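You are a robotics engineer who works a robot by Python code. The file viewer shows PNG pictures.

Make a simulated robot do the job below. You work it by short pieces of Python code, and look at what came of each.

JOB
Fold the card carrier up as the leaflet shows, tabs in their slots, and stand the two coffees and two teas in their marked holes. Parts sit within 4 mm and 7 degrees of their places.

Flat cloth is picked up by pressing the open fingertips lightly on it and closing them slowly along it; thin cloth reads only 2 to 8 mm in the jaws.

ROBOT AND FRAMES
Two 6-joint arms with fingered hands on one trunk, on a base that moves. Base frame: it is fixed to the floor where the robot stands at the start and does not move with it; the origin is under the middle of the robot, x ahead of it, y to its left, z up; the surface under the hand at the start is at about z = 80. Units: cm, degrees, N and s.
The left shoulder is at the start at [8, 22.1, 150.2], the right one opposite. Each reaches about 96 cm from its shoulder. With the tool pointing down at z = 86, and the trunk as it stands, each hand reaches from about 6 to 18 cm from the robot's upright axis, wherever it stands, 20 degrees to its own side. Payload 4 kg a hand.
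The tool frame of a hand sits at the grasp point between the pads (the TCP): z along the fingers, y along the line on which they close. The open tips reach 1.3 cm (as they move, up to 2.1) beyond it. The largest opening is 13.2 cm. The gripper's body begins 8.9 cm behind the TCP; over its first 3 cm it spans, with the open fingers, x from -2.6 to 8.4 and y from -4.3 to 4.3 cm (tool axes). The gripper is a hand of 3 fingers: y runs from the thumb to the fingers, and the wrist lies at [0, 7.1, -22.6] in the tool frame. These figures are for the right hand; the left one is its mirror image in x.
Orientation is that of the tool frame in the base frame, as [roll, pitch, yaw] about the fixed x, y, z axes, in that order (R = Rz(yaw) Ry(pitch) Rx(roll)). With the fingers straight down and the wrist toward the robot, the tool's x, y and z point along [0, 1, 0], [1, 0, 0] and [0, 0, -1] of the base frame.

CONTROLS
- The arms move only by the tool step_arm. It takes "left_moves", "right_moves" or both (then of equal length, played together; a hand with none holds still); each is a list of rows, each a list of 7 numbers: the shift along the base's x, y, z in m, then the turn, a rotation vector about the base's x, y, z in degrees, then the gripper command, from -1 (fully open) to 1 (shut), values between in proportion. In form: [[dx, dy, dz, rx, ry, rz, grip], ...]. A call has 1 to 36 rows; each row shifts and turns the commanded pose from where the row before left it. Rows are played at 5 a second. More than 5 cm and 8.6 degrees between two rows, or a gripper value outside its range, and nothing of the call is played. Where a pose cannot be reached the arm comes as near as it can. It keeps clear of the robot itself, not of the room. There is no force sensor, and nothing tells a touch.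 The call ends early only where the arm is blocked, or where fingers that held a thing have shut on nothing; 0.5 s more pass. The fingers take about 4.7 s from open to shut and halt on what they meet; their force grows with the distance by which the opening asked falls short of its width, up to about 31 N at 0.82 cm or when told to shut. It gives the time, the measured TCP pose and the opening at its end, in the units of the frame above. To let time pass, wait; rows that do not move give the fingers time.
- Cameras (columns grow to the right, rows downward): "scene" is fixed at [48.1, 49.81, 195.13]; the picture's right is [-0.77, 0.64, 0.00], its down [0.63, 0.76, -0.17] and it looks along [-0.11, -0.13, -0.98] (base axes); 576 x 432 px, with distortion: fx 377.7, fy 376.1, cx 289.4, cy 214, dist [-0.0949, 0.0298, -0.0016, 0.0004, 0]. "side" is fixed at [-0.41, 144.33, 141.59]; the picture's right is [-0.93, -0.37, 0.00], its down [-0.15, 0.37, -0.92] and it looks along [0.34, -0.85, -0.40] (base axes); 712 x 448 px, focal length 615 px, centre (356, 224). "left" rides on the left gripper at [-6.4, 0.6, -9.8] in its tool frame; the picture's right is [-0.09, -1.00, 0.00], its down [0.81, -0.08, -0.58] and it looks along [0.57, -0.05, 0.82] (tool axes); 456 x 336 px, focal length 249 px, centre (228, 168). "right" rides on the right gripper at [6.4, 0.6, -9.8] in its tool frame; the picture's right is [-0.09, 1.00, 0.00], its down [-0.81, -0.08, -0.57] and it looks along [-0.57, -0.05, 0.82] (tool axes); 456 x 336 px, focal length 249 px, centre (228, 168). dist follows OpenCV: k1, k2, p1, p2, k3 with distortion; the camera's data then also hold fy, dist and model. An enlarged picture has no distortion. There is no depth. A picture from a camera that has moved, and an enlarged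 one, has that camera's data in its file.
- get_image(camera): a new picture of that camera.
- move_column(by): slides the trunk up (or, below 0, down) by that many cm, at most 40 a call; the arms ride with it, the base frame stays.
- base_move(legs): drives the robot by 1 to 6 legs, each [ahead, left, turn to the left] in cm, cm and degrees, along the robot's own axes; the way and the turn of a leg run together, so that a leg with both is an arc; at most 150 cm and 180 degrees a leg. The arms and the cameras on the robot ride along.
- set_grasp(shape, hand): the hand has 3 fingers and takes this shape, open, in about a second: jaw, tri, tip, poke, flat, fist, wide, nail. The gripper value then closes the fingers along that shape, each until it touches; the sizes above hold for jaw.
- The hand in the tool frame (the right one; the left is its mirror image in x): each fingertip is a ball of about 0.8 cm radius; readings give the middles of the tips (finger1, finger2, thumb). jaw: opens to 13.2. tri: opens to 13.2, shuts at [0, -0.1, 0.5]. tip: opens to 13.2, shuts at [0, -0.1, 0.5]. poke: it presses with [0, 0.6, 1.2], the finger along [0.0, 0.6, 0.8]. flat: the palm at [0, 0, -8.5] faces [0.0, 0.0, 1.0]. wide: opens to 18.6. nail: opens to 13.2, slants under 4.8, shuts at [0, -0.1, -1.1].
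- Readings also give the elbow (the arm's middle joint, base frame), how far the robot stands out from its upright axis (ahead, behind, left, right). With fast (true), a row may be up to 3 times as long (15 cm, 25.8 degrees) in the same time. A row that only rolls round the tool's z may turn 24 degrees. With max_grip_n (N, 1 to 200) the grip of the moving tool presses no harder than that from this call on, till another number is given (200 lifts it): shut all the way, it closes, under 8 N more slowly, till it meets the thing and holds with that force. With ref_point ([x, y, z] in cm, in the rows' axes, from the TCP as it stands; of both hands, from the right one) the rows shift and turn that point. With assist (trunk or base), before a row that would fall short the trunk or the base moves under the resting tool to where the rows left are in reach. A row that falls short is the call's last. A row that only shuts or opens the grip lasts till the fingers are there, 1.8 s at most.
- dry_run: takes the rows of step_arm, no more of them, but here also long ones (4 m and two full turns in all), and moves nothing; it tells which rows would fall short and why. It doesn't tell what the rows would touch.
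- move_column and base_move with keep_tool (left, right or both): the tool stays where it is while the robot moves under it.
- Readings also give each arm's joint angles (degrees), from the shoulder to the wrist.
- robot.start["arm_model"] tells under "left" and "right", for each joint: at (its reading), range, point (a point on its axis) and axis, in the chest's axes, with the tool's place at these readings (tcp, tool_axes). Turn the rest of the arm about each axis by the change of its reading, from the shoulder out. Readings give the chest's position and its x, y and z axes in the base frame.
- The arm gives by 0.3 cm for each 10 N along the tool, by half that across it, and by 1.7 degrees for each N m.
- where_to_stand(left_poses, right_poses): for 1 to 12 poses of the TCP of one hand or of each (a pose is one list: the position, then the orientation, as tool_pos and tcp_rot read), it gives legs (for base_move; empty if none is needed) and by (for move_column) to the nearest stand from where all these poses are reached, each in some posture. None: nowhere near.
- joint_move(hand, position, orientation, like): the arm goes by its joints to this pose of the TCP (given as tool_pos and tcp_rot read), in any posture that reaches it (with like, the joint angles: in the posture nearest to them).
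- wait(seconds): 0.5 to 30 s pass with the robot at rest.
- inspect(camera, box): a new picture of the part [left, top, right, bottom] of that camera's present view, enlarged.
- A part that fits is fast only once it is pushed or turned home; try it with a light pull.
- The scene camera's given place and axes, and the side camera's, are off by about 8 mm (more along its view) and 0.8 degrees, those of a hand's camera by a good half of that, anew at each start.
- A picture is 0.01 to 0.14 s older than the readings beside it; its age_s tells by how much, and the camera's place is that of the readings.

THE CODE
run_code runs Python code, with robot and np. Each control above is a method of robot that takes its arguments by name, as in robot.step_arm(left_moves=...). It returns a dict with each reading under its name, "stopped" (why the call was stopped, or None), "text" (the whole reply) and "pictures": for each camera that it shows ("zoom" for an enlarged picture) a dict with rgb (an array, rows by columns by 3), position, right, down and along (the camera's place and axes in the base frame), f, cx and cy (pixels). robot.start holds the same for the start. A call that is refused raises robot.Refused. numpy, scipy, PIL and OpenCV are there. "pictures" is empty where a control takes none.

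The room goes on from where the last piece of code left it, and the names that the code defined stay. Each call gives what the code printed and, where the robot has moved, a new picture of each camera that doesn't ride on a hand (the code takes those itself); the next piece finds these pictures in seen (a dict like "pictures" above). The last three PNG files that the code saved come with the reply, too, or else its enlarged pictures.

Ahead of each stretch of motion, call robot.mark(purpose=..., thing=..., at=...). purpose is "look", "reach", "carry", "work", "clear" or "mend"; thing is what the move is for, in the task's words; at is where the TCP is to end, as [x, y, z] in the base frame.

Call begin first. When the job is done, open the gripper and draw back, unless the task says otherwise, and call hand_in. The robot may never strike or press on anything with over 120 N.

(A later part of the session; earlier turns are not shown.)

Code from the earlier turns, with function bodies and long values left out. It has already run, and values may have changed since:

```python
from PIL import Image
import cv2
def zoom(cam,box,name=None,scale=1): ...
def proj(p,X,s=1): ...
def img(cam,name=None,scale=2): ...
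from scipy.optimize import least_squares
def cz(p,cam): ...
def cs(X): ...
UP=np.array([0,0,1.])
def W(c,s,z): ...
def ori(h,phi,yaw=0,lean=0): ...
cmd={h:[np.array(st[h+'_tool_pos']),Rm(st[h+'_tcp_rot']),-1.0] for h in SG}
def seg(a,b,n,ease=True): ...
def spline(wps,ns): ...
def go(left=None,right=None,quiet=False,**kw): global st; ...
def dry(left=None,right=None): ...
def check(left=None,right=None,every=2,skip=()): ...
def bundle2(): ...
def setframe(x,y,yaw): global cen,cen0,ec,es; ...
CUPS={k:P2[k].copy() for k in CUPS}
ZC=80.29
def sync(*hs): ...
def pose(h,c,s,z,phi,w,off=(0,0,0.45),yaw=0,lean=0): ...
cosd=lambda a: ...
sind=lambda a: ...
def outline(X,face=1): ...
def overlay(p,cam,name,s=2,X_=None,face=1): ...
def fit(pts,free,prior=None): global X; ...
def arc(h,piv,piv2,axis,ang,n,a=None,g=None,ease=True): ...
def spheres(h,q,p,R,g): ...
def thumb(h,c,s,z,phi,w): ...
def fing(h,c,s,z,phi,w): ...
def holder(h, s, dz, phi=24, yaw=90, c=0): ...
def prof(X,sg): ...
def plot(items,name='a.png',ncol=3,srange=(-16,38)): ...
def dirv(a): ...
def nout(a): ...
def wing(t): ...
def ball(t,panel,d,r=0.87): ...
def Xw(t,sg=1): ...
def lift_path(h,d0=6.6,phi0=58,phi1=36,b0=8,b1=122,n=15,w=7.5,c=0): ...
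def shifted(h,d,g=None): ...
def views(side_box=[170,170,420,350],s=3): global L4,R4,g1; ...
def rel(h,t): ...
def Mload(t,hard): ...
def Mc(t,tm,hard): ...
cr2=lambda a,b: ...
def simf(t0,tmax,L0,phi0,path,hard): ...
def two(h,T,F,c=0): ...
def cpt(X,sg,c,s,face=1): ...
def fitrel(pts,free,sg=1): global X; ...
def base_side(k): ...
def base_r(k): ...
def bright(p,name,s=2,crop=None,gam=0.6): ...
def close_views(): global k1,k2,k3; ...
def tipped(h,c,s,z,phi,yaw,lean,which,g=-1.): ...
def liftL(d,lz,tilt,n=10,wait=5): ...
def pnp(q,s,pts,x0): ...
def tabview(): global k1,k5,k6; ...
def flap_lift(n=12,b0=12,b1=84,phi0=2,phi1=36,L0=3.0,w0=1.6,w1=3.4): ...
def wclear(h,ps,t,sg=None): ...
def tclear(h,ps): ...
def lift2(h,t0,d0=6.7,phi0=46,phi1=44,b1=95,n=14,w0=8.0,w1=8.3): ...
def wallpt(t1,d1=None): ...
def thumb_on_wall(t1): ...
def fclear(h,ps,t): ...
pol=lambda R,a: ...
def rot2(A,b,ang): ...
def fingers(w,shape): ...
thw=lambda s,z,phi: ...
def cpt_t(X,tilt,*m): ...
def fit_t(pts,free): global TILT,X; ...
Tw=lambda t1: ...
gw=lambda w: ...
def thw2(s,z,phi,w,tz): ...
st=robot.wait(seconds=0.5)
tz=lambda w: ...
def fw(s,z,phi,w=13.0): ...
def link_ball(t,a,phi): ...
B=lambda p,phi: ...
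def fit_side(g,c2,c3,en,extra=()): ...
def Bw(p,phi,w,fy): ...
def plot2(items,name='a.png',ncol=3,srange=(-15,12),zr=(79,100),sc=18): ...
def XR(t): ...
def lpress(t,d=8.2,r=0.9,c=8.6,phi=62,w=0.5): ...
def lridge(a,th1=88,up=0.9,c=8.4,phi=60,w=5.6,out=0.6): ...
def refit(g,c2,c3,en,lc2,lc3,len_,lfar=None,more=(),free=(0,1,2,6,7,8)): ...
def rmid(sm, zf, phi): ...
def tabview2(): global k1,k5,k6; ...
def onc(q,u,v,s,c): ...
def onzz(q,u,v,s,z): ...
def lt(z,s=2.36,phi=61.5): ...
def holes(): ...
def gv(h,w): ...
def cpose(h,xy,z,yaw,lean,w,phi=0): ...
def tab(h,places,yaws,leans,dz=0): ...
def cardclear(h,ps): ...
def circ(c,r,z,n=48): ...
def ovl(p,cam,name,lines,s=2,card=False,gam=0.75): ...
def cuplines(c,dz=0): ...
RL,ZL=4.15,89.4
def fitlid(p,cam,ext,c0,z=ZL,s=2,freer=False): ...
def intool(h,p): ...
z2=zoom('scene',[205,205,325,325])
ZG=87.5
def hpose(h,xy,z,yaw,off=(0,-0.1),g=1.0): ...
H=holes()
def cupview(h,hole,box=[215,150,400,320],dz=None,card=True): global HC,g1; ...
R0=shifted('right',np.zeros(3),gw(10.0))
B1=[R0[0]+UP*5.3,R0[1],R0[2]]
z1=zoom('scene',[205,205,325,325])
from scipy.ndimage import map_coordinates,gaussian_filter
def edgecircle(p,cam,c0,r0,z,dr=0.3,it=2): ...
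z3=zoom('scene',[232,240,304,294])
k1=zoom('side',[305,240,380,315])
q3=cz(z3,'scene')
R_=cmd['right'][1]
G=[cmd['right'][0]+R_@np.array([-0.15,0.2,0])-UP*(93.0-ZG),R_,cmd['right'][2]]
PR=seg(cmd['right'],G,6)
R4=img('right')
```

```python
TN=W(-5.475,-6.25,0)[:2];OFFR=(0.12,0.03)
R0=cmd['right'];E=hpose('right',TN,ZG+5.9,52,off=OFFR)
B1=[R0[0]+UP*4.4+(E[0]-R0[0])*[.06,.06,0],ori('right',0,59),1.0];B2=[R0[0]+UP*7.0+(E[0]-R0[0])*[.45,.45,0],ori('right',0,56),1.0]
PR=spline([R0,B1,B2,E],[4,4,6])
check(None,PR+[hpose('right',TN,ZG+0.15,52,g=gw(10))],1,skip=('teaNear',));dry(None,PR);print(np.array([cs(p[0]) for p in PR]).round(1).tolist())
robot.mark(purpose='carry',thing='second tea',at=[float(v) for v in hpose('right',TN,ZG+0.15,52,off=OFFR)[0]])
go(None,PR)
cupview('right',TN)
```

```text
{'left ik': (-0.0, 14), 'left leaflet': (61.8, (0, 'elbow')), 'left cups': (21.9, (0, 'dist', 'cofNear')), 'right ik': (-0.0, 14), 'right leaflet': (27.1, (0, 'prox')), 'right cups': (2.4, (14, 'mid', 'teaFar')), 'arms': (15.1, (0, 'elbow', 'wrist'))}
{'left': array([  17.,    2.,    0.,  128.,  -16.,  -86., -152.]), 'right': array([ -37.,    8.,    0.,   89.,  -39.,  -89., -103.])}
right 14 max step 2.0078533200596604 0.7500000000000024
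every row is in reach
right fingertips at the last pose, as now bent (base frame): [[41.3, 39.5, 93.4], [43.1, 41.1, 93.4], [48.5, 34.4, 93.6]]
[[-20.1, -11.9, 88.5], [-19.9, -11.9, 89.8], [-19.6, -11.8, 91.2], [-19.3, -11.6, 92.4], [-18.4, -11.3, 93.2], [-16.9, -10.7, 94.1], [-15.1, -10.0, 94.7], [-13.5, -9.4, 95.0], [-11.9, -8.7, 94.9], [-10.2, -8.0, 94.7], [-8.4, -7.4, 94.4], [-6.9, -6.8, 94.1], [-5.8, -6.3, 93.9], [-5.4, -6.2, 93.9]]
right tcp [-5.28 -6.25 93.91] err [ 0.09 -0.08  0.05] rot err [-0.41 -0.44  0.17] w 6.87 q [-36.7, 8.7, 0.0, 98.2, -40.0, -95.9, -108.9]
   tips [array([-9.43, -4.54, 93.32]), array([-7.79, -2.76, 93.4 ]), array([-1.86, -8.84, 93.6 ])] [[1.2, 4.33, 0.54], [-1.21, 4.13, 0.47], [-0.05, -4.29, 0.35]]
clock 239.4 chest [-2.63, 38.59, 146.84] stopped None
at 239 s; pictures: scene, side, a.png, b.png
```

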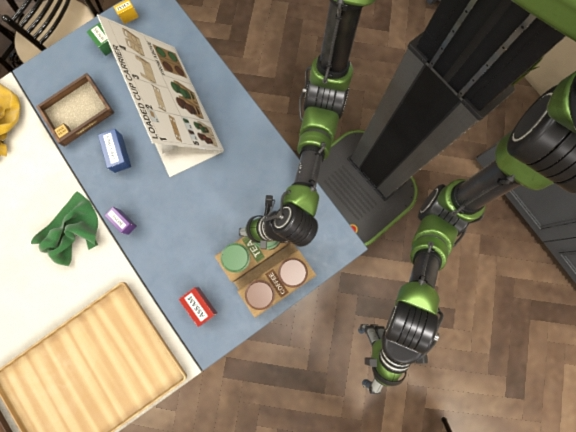

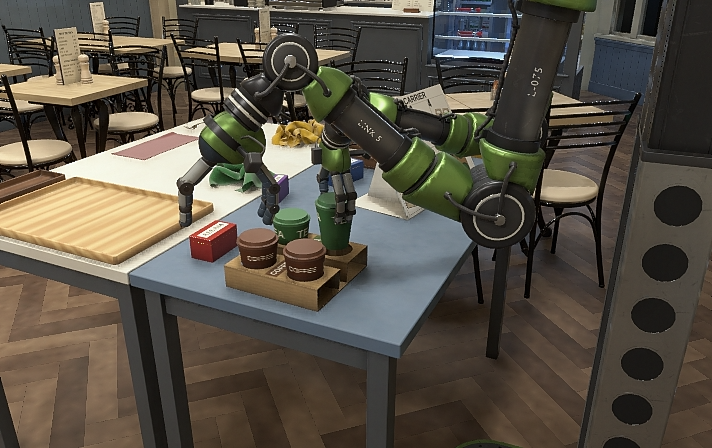

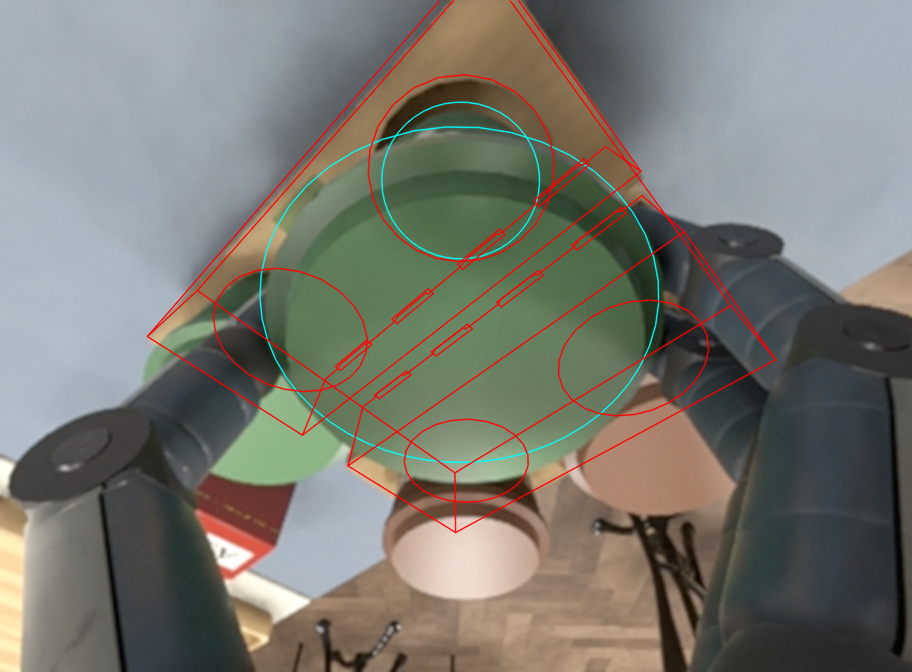

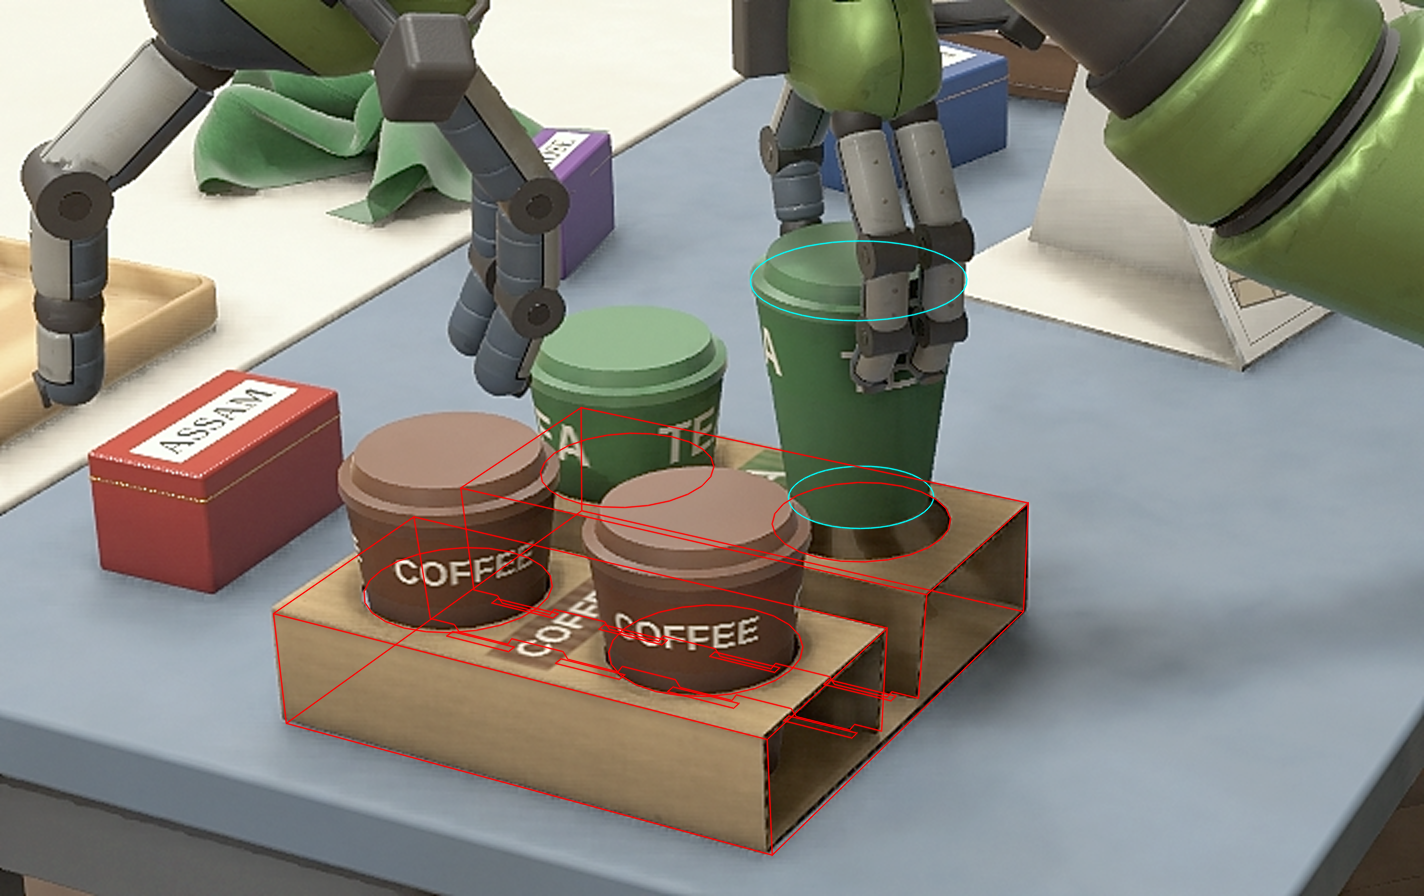

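```python
E=hpose('right',TN,ZG+0.15,52,off=(0.09,0.04))
go(None,seg(cmd['right'],E,8))
cupview('right',TN,dz=0.22,card=False)
R0=shifted('right',np.zeros(3),gw(10.0));CUPS['teaNear']=np.r_[TN,90.7]
B1=[R0[0]+UP*5.5,R0[1],R0[2]];B2=[np.array([38,22,106.]),ori('right',0,55,10),gw(13.2)]
PR=spline([R0,B1,B2],[4,9])
check(None,PR,1);dry(None,PR)
```

```text
right tcp [-5.36 -6.12 88.39] err [0.04 0.09 0.28] rot err [-0.34 -0.51  0.17] w 6.85 q [-36.7, 7.9, 0.0, 89.7, -39.8, -88.8, -102.8]
   tips [array([-9.51, -4.41, 87.8 ]), array([-7.87, -2.63, 87.88]), array([-1.9 , -8.83, 88.09])] [[1.2, 4.33, 0.54], [-1.21, 4.13, 0.47], [0.02, -4.39, 0.35]]
clock 241.4 chest [-2.72, 38.47, 146.77] stopped None
{'left ik': (-0.0, 12), 'left leaflet': (61.7, (12, 'elbow')), 'left cups': (21.9, (0, 'dist', 'cofNear')), 'right ik': (-0.0, 12), 'right leaflet': (15.5, (12, 'dist')), 'right cups': (1.1, (1, 'dist', 'teaNear')), 'arms': (19.1, (4, 'fore', 'wrist'))}
{'left': array([  17.,    2.,    0.,  128.,  -16.,  -86., -152.]), 'right': array([ -24.,  -11.,    0.,  139.,  -40.,  -96., -130.])}
right 13 max step 3.3019897522890638 1.1599124117829964
every row is in reach
right fingertips at the last pose, as now bent (base frame): [[34.1, 23.9, 104.9], [35.7, 25.7, 105.1], [41.4, 19.3, 106.4]]
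at 241 s; pictures: scene, side, a.png, b.png
```

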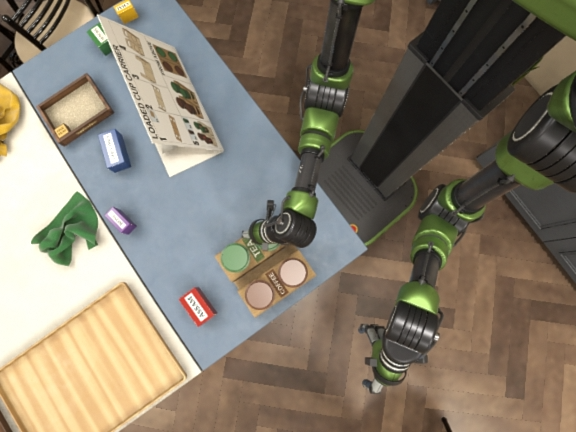

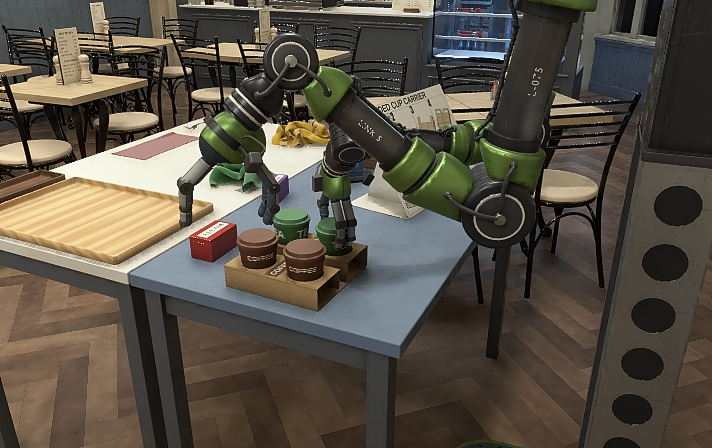

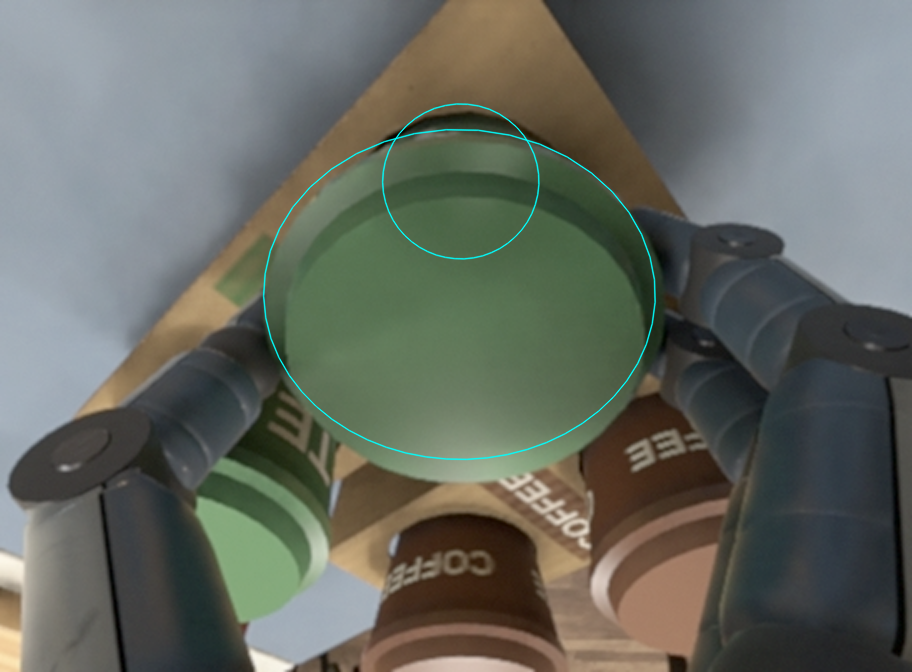

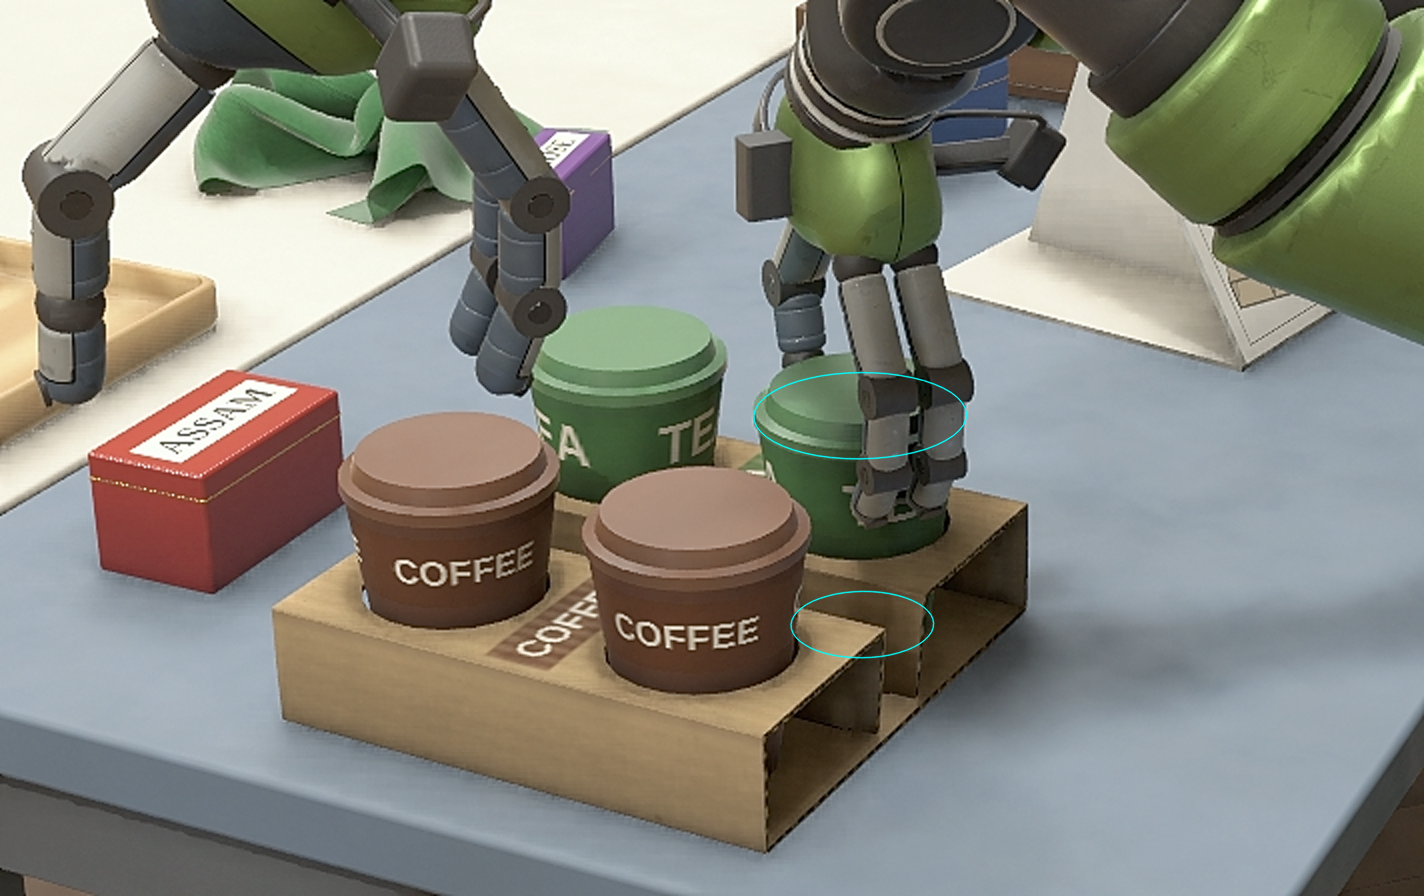

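```python
B2=[np.array([37,21,103.]),ori('right',0,54,5),R0[2]]
PR=spline([R0,B1,B2],[4,9])
robot.mark(purpose='clear',thing='loaded card carrier',at=[float(v) for v in B2[0]])
go(None,[R0])
assert st['right_gripper_width']>9.4
go(None,PR)
z1=zoom('scene',[205,205,325,325],'a.png',2)
np.set_printoptions(precision=3)
for k in H:
    a=edgecircle(z2,'scene',H[k],3.58,85.0);b=edgecircle(z1,'scene',H[k]+[0.05,-0.05,0],3.5,90.75,0.25);print(k,'hole',a,'lid',b,'offset',b[0]-a[0])
np.set_printoptions(precision=2)
k1=zoom('side',[215,195,385,320],'b.png',2)
R4=zoom('right',[90,120,370,336]);bright(R4,'c.png')
```

```text
right tcp [-5.36 -6.07 88.21] err [0.04 0.14 0.1 ] rot err [-0.34 -0.51  0.17] w 9.93 q [-36.7, 7.9, 0.0, 89.5, -39.8, -88.6, -102.7]
   tips [array([-10.55,  -3.42,  87.67]), array([-9.18, -1.67, 87.54]), array([-0.78, -9.75, 87.88])] [[1.09, 5.72, 0.48], [-1.13, 5.72, 0.61], [0.1, -5.88, 0.39]]
clock 242.6 chest [-2.71, 38.47, 146.76] stopped None
right tcp [-12.25 -23.21 103.07] err [ 0.03 -0.02  0.07] rot err [-0.17 -0.45 -0.16] w 9.96 q [-21.2, -12.4, 0.0, 136.1, -37.1, -95.3, -129.8]
   tips [array([-17.51, -20.73, 102.05]), array([-16.13, -18.92, 102.08]), array([ -7.55, -26.76, 103.14])] [[1.14, 5.77, 0.51], [-1.13, 5.72, 0.61], [0.1, -5.88, 0.39]]
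clock 246.0 chest [-2.72, 38.51, 146.66] stopped None
(1, 1) hole (array([5.679, 5.858]), np.float64(3.591), 0.011) lid (array([5.622, 5.883]), np.float64(3.497), 0.001) offset [-0.056  0.025]
(1, -1) hole (array([-5.322,  6.006]), np.float64(3.582), 0.011) lid (array([-5.328,  6.108]), np.float64(3.501), 0.001) offset [-0.006  0.102]
(-1, 1) hole (array([ 5.522, -6.404]), np.float64(3.587), 0.011) lid (array([ 5.441, -6.489]), np.float64(3.49), 0.004) offset [-0.081 -0.085]
(-1, -1) hole (array([-5.475, -6.257]), np.float64(3.584), 0.011) lid (array([-5.453, -6.223]), np.float64(3.492), 0.008) offset [0.023 0.034]
at 246 s; pictures: scene, side, a.png, b.png, c.png
```

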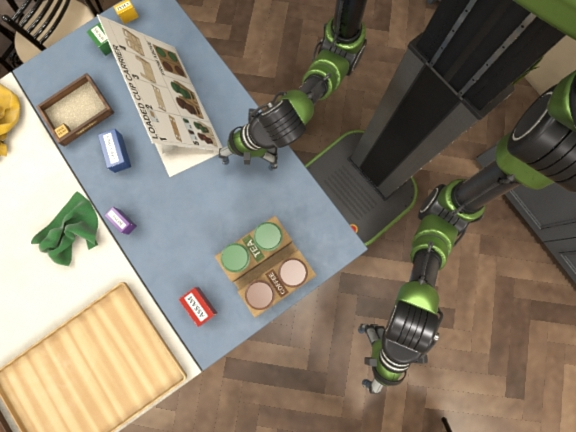

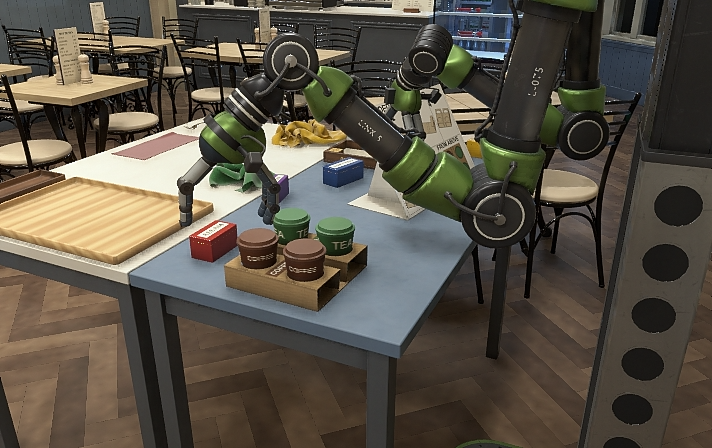

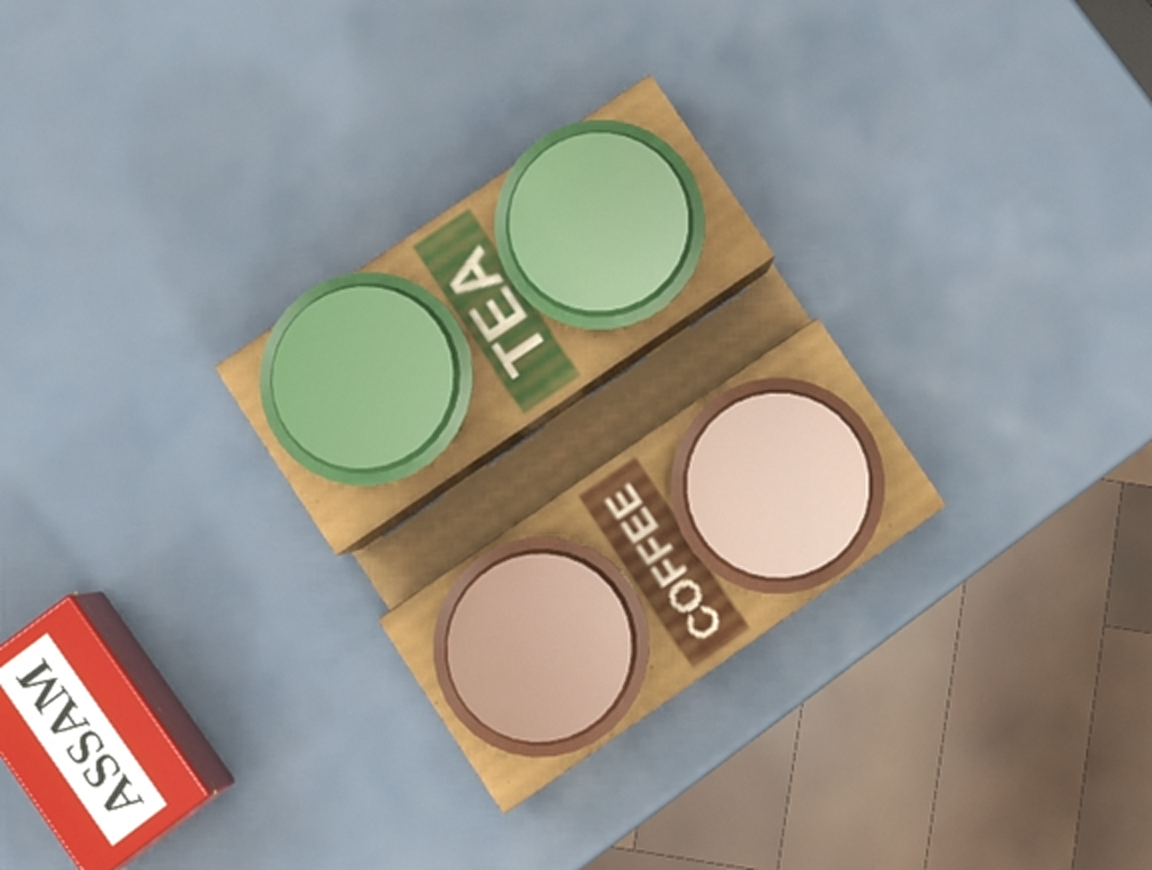

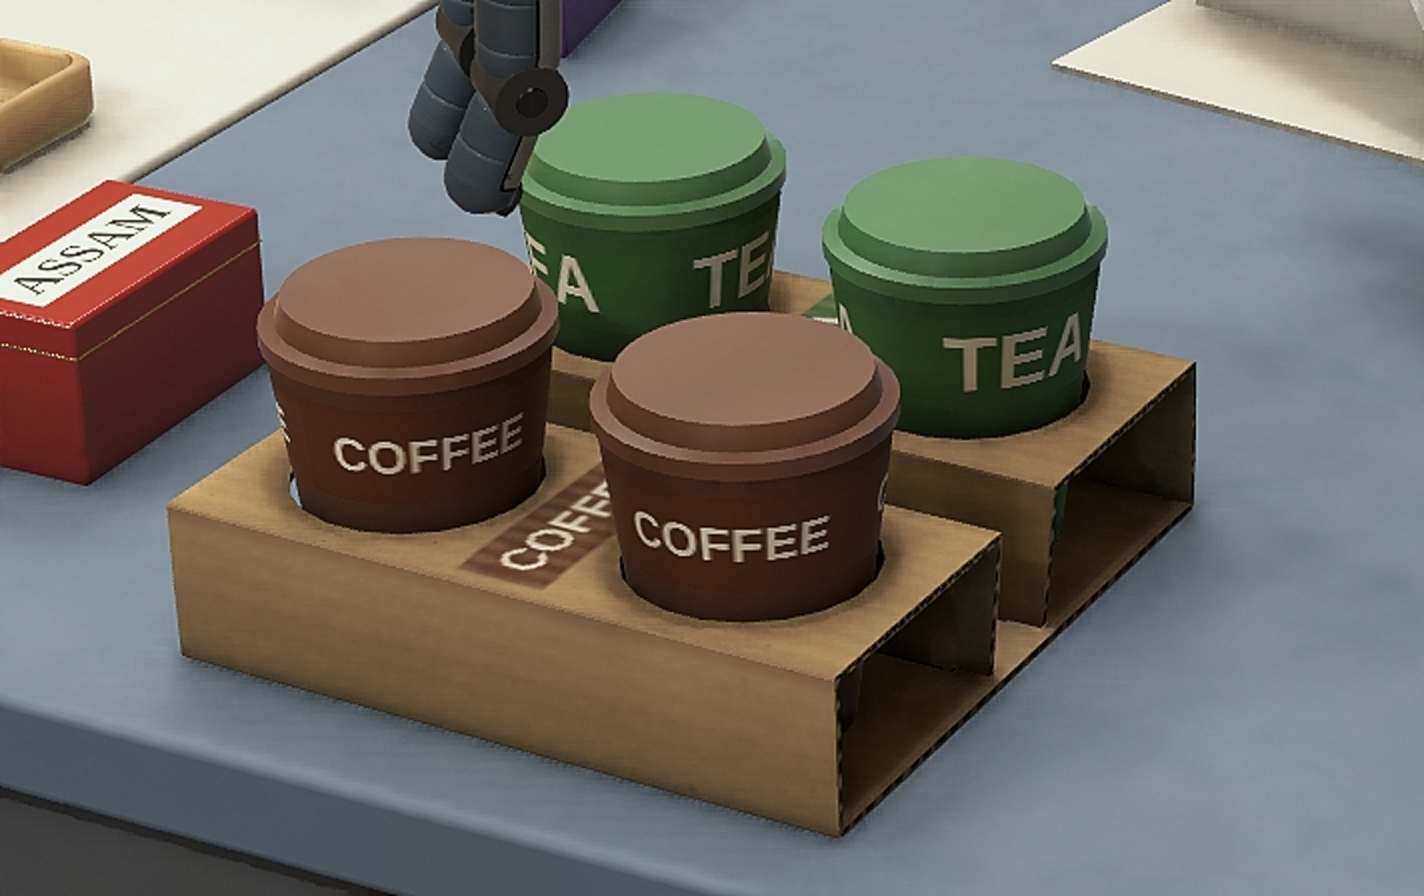

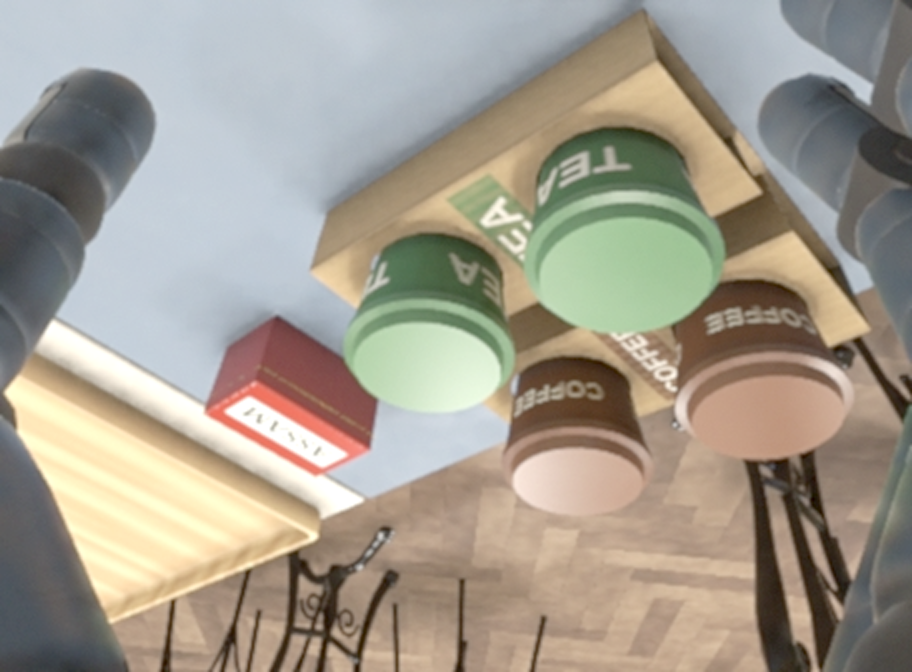

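```python
a=np.asarray(robot.start['pictures']['scene']['rgb']).astype('uint8');b=np.asarray(img('scene')['rgb']).astype('uint8')
Image.fromarray(cv2.resize(np.hstack([a[:,:400],b[:,:400]]),None,fx=2,fy=2,interpolation=cv2.INTER_CUBIC)).save('a.png')
Image.fromarray(cv2.resize((a//2+b//2)[:,:400],None,fx=3,fy=3,interpolation=cv2.INTER_CUBIC)).save('b.png')
k1=zoom('side',[322,262,362,302]);bright(k1,'c.png')
```

```text
at 246 s; pictures: a.png, b.png, c.png
```

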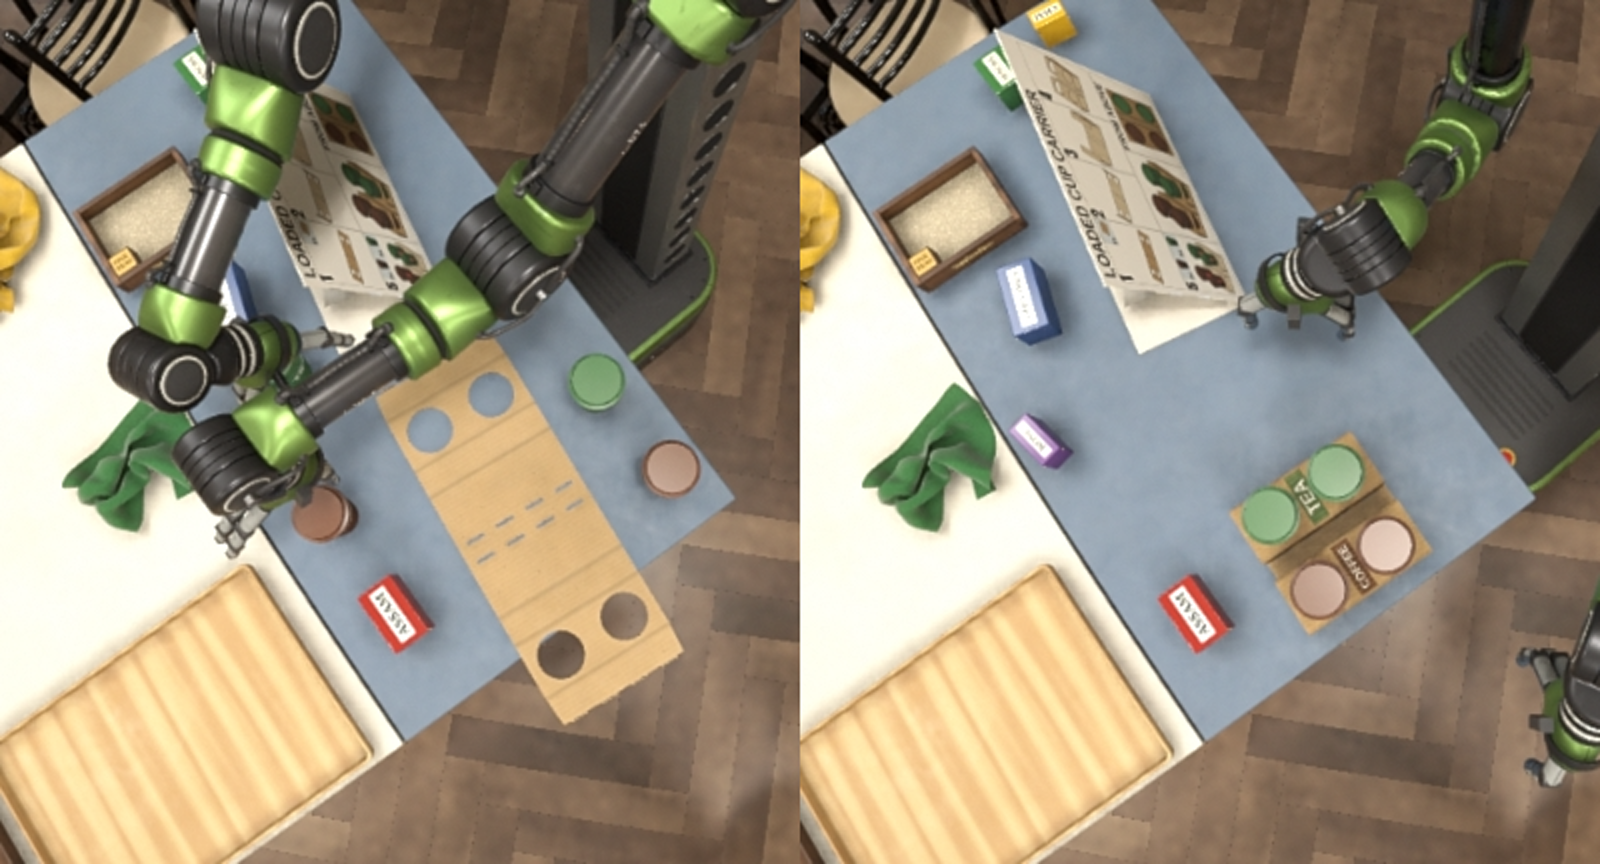

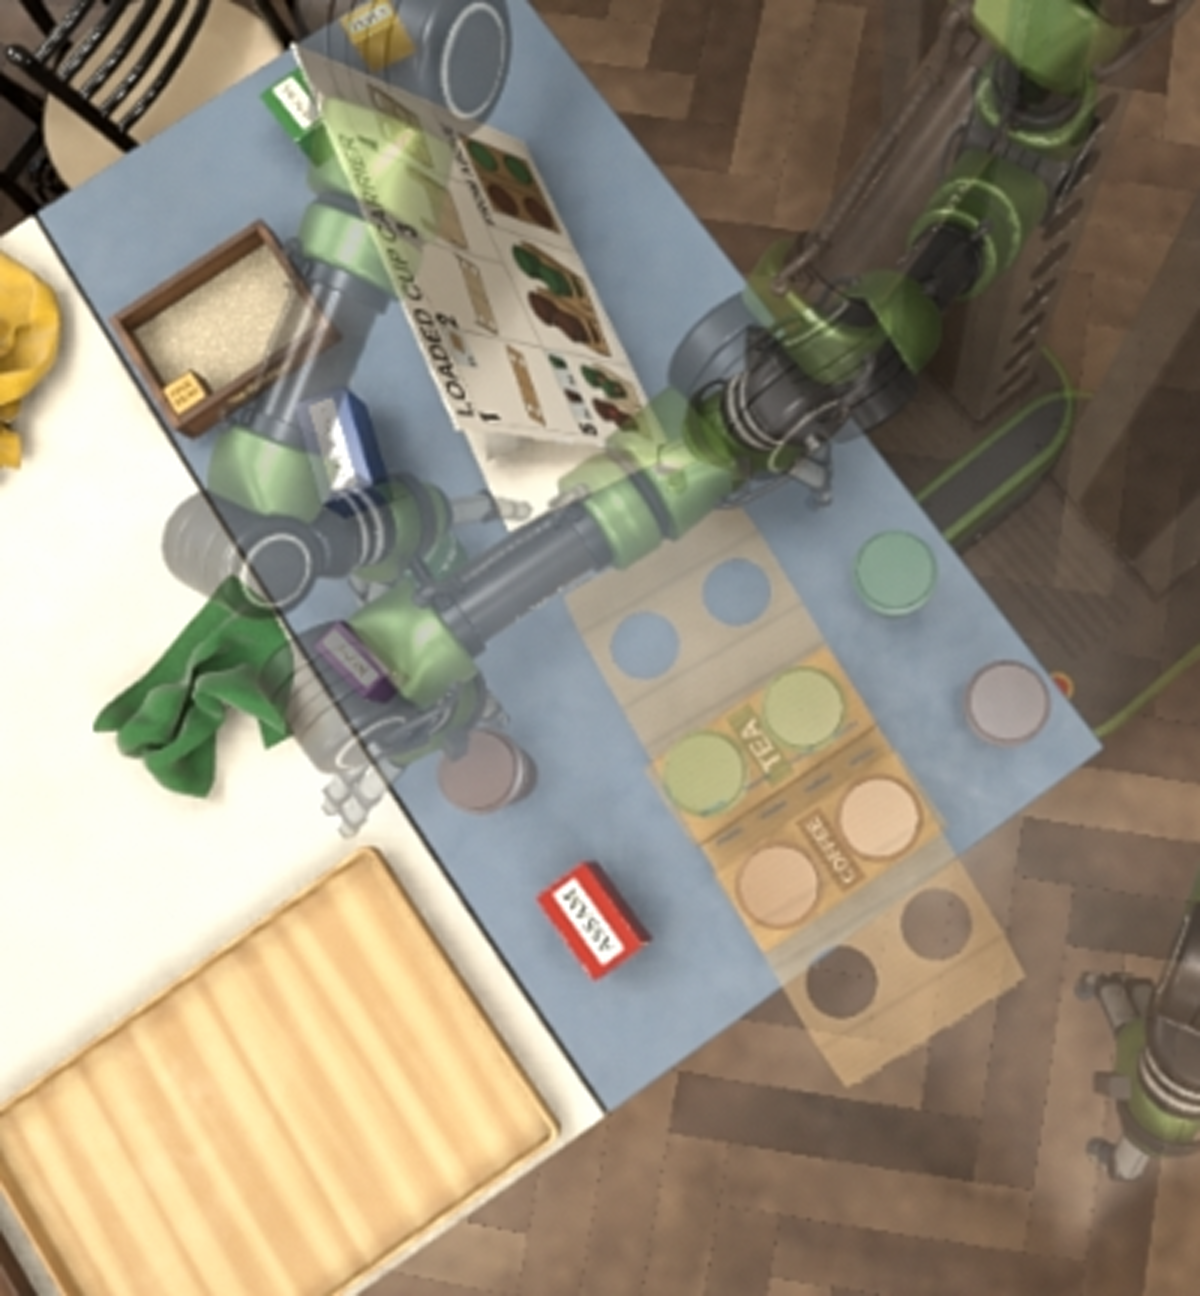

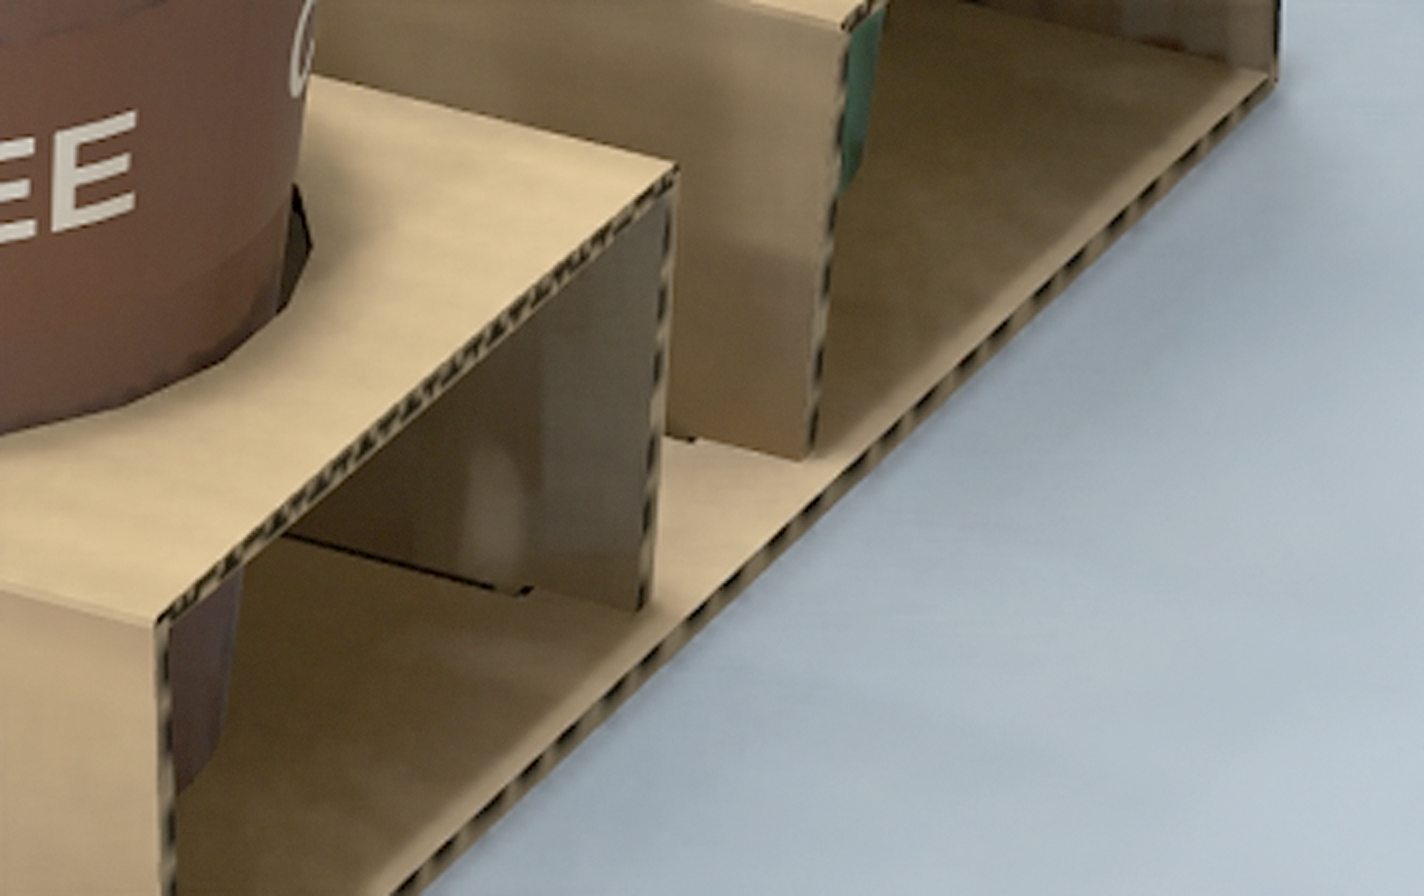

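Request:
hand_in()

```text
Handed in.
```

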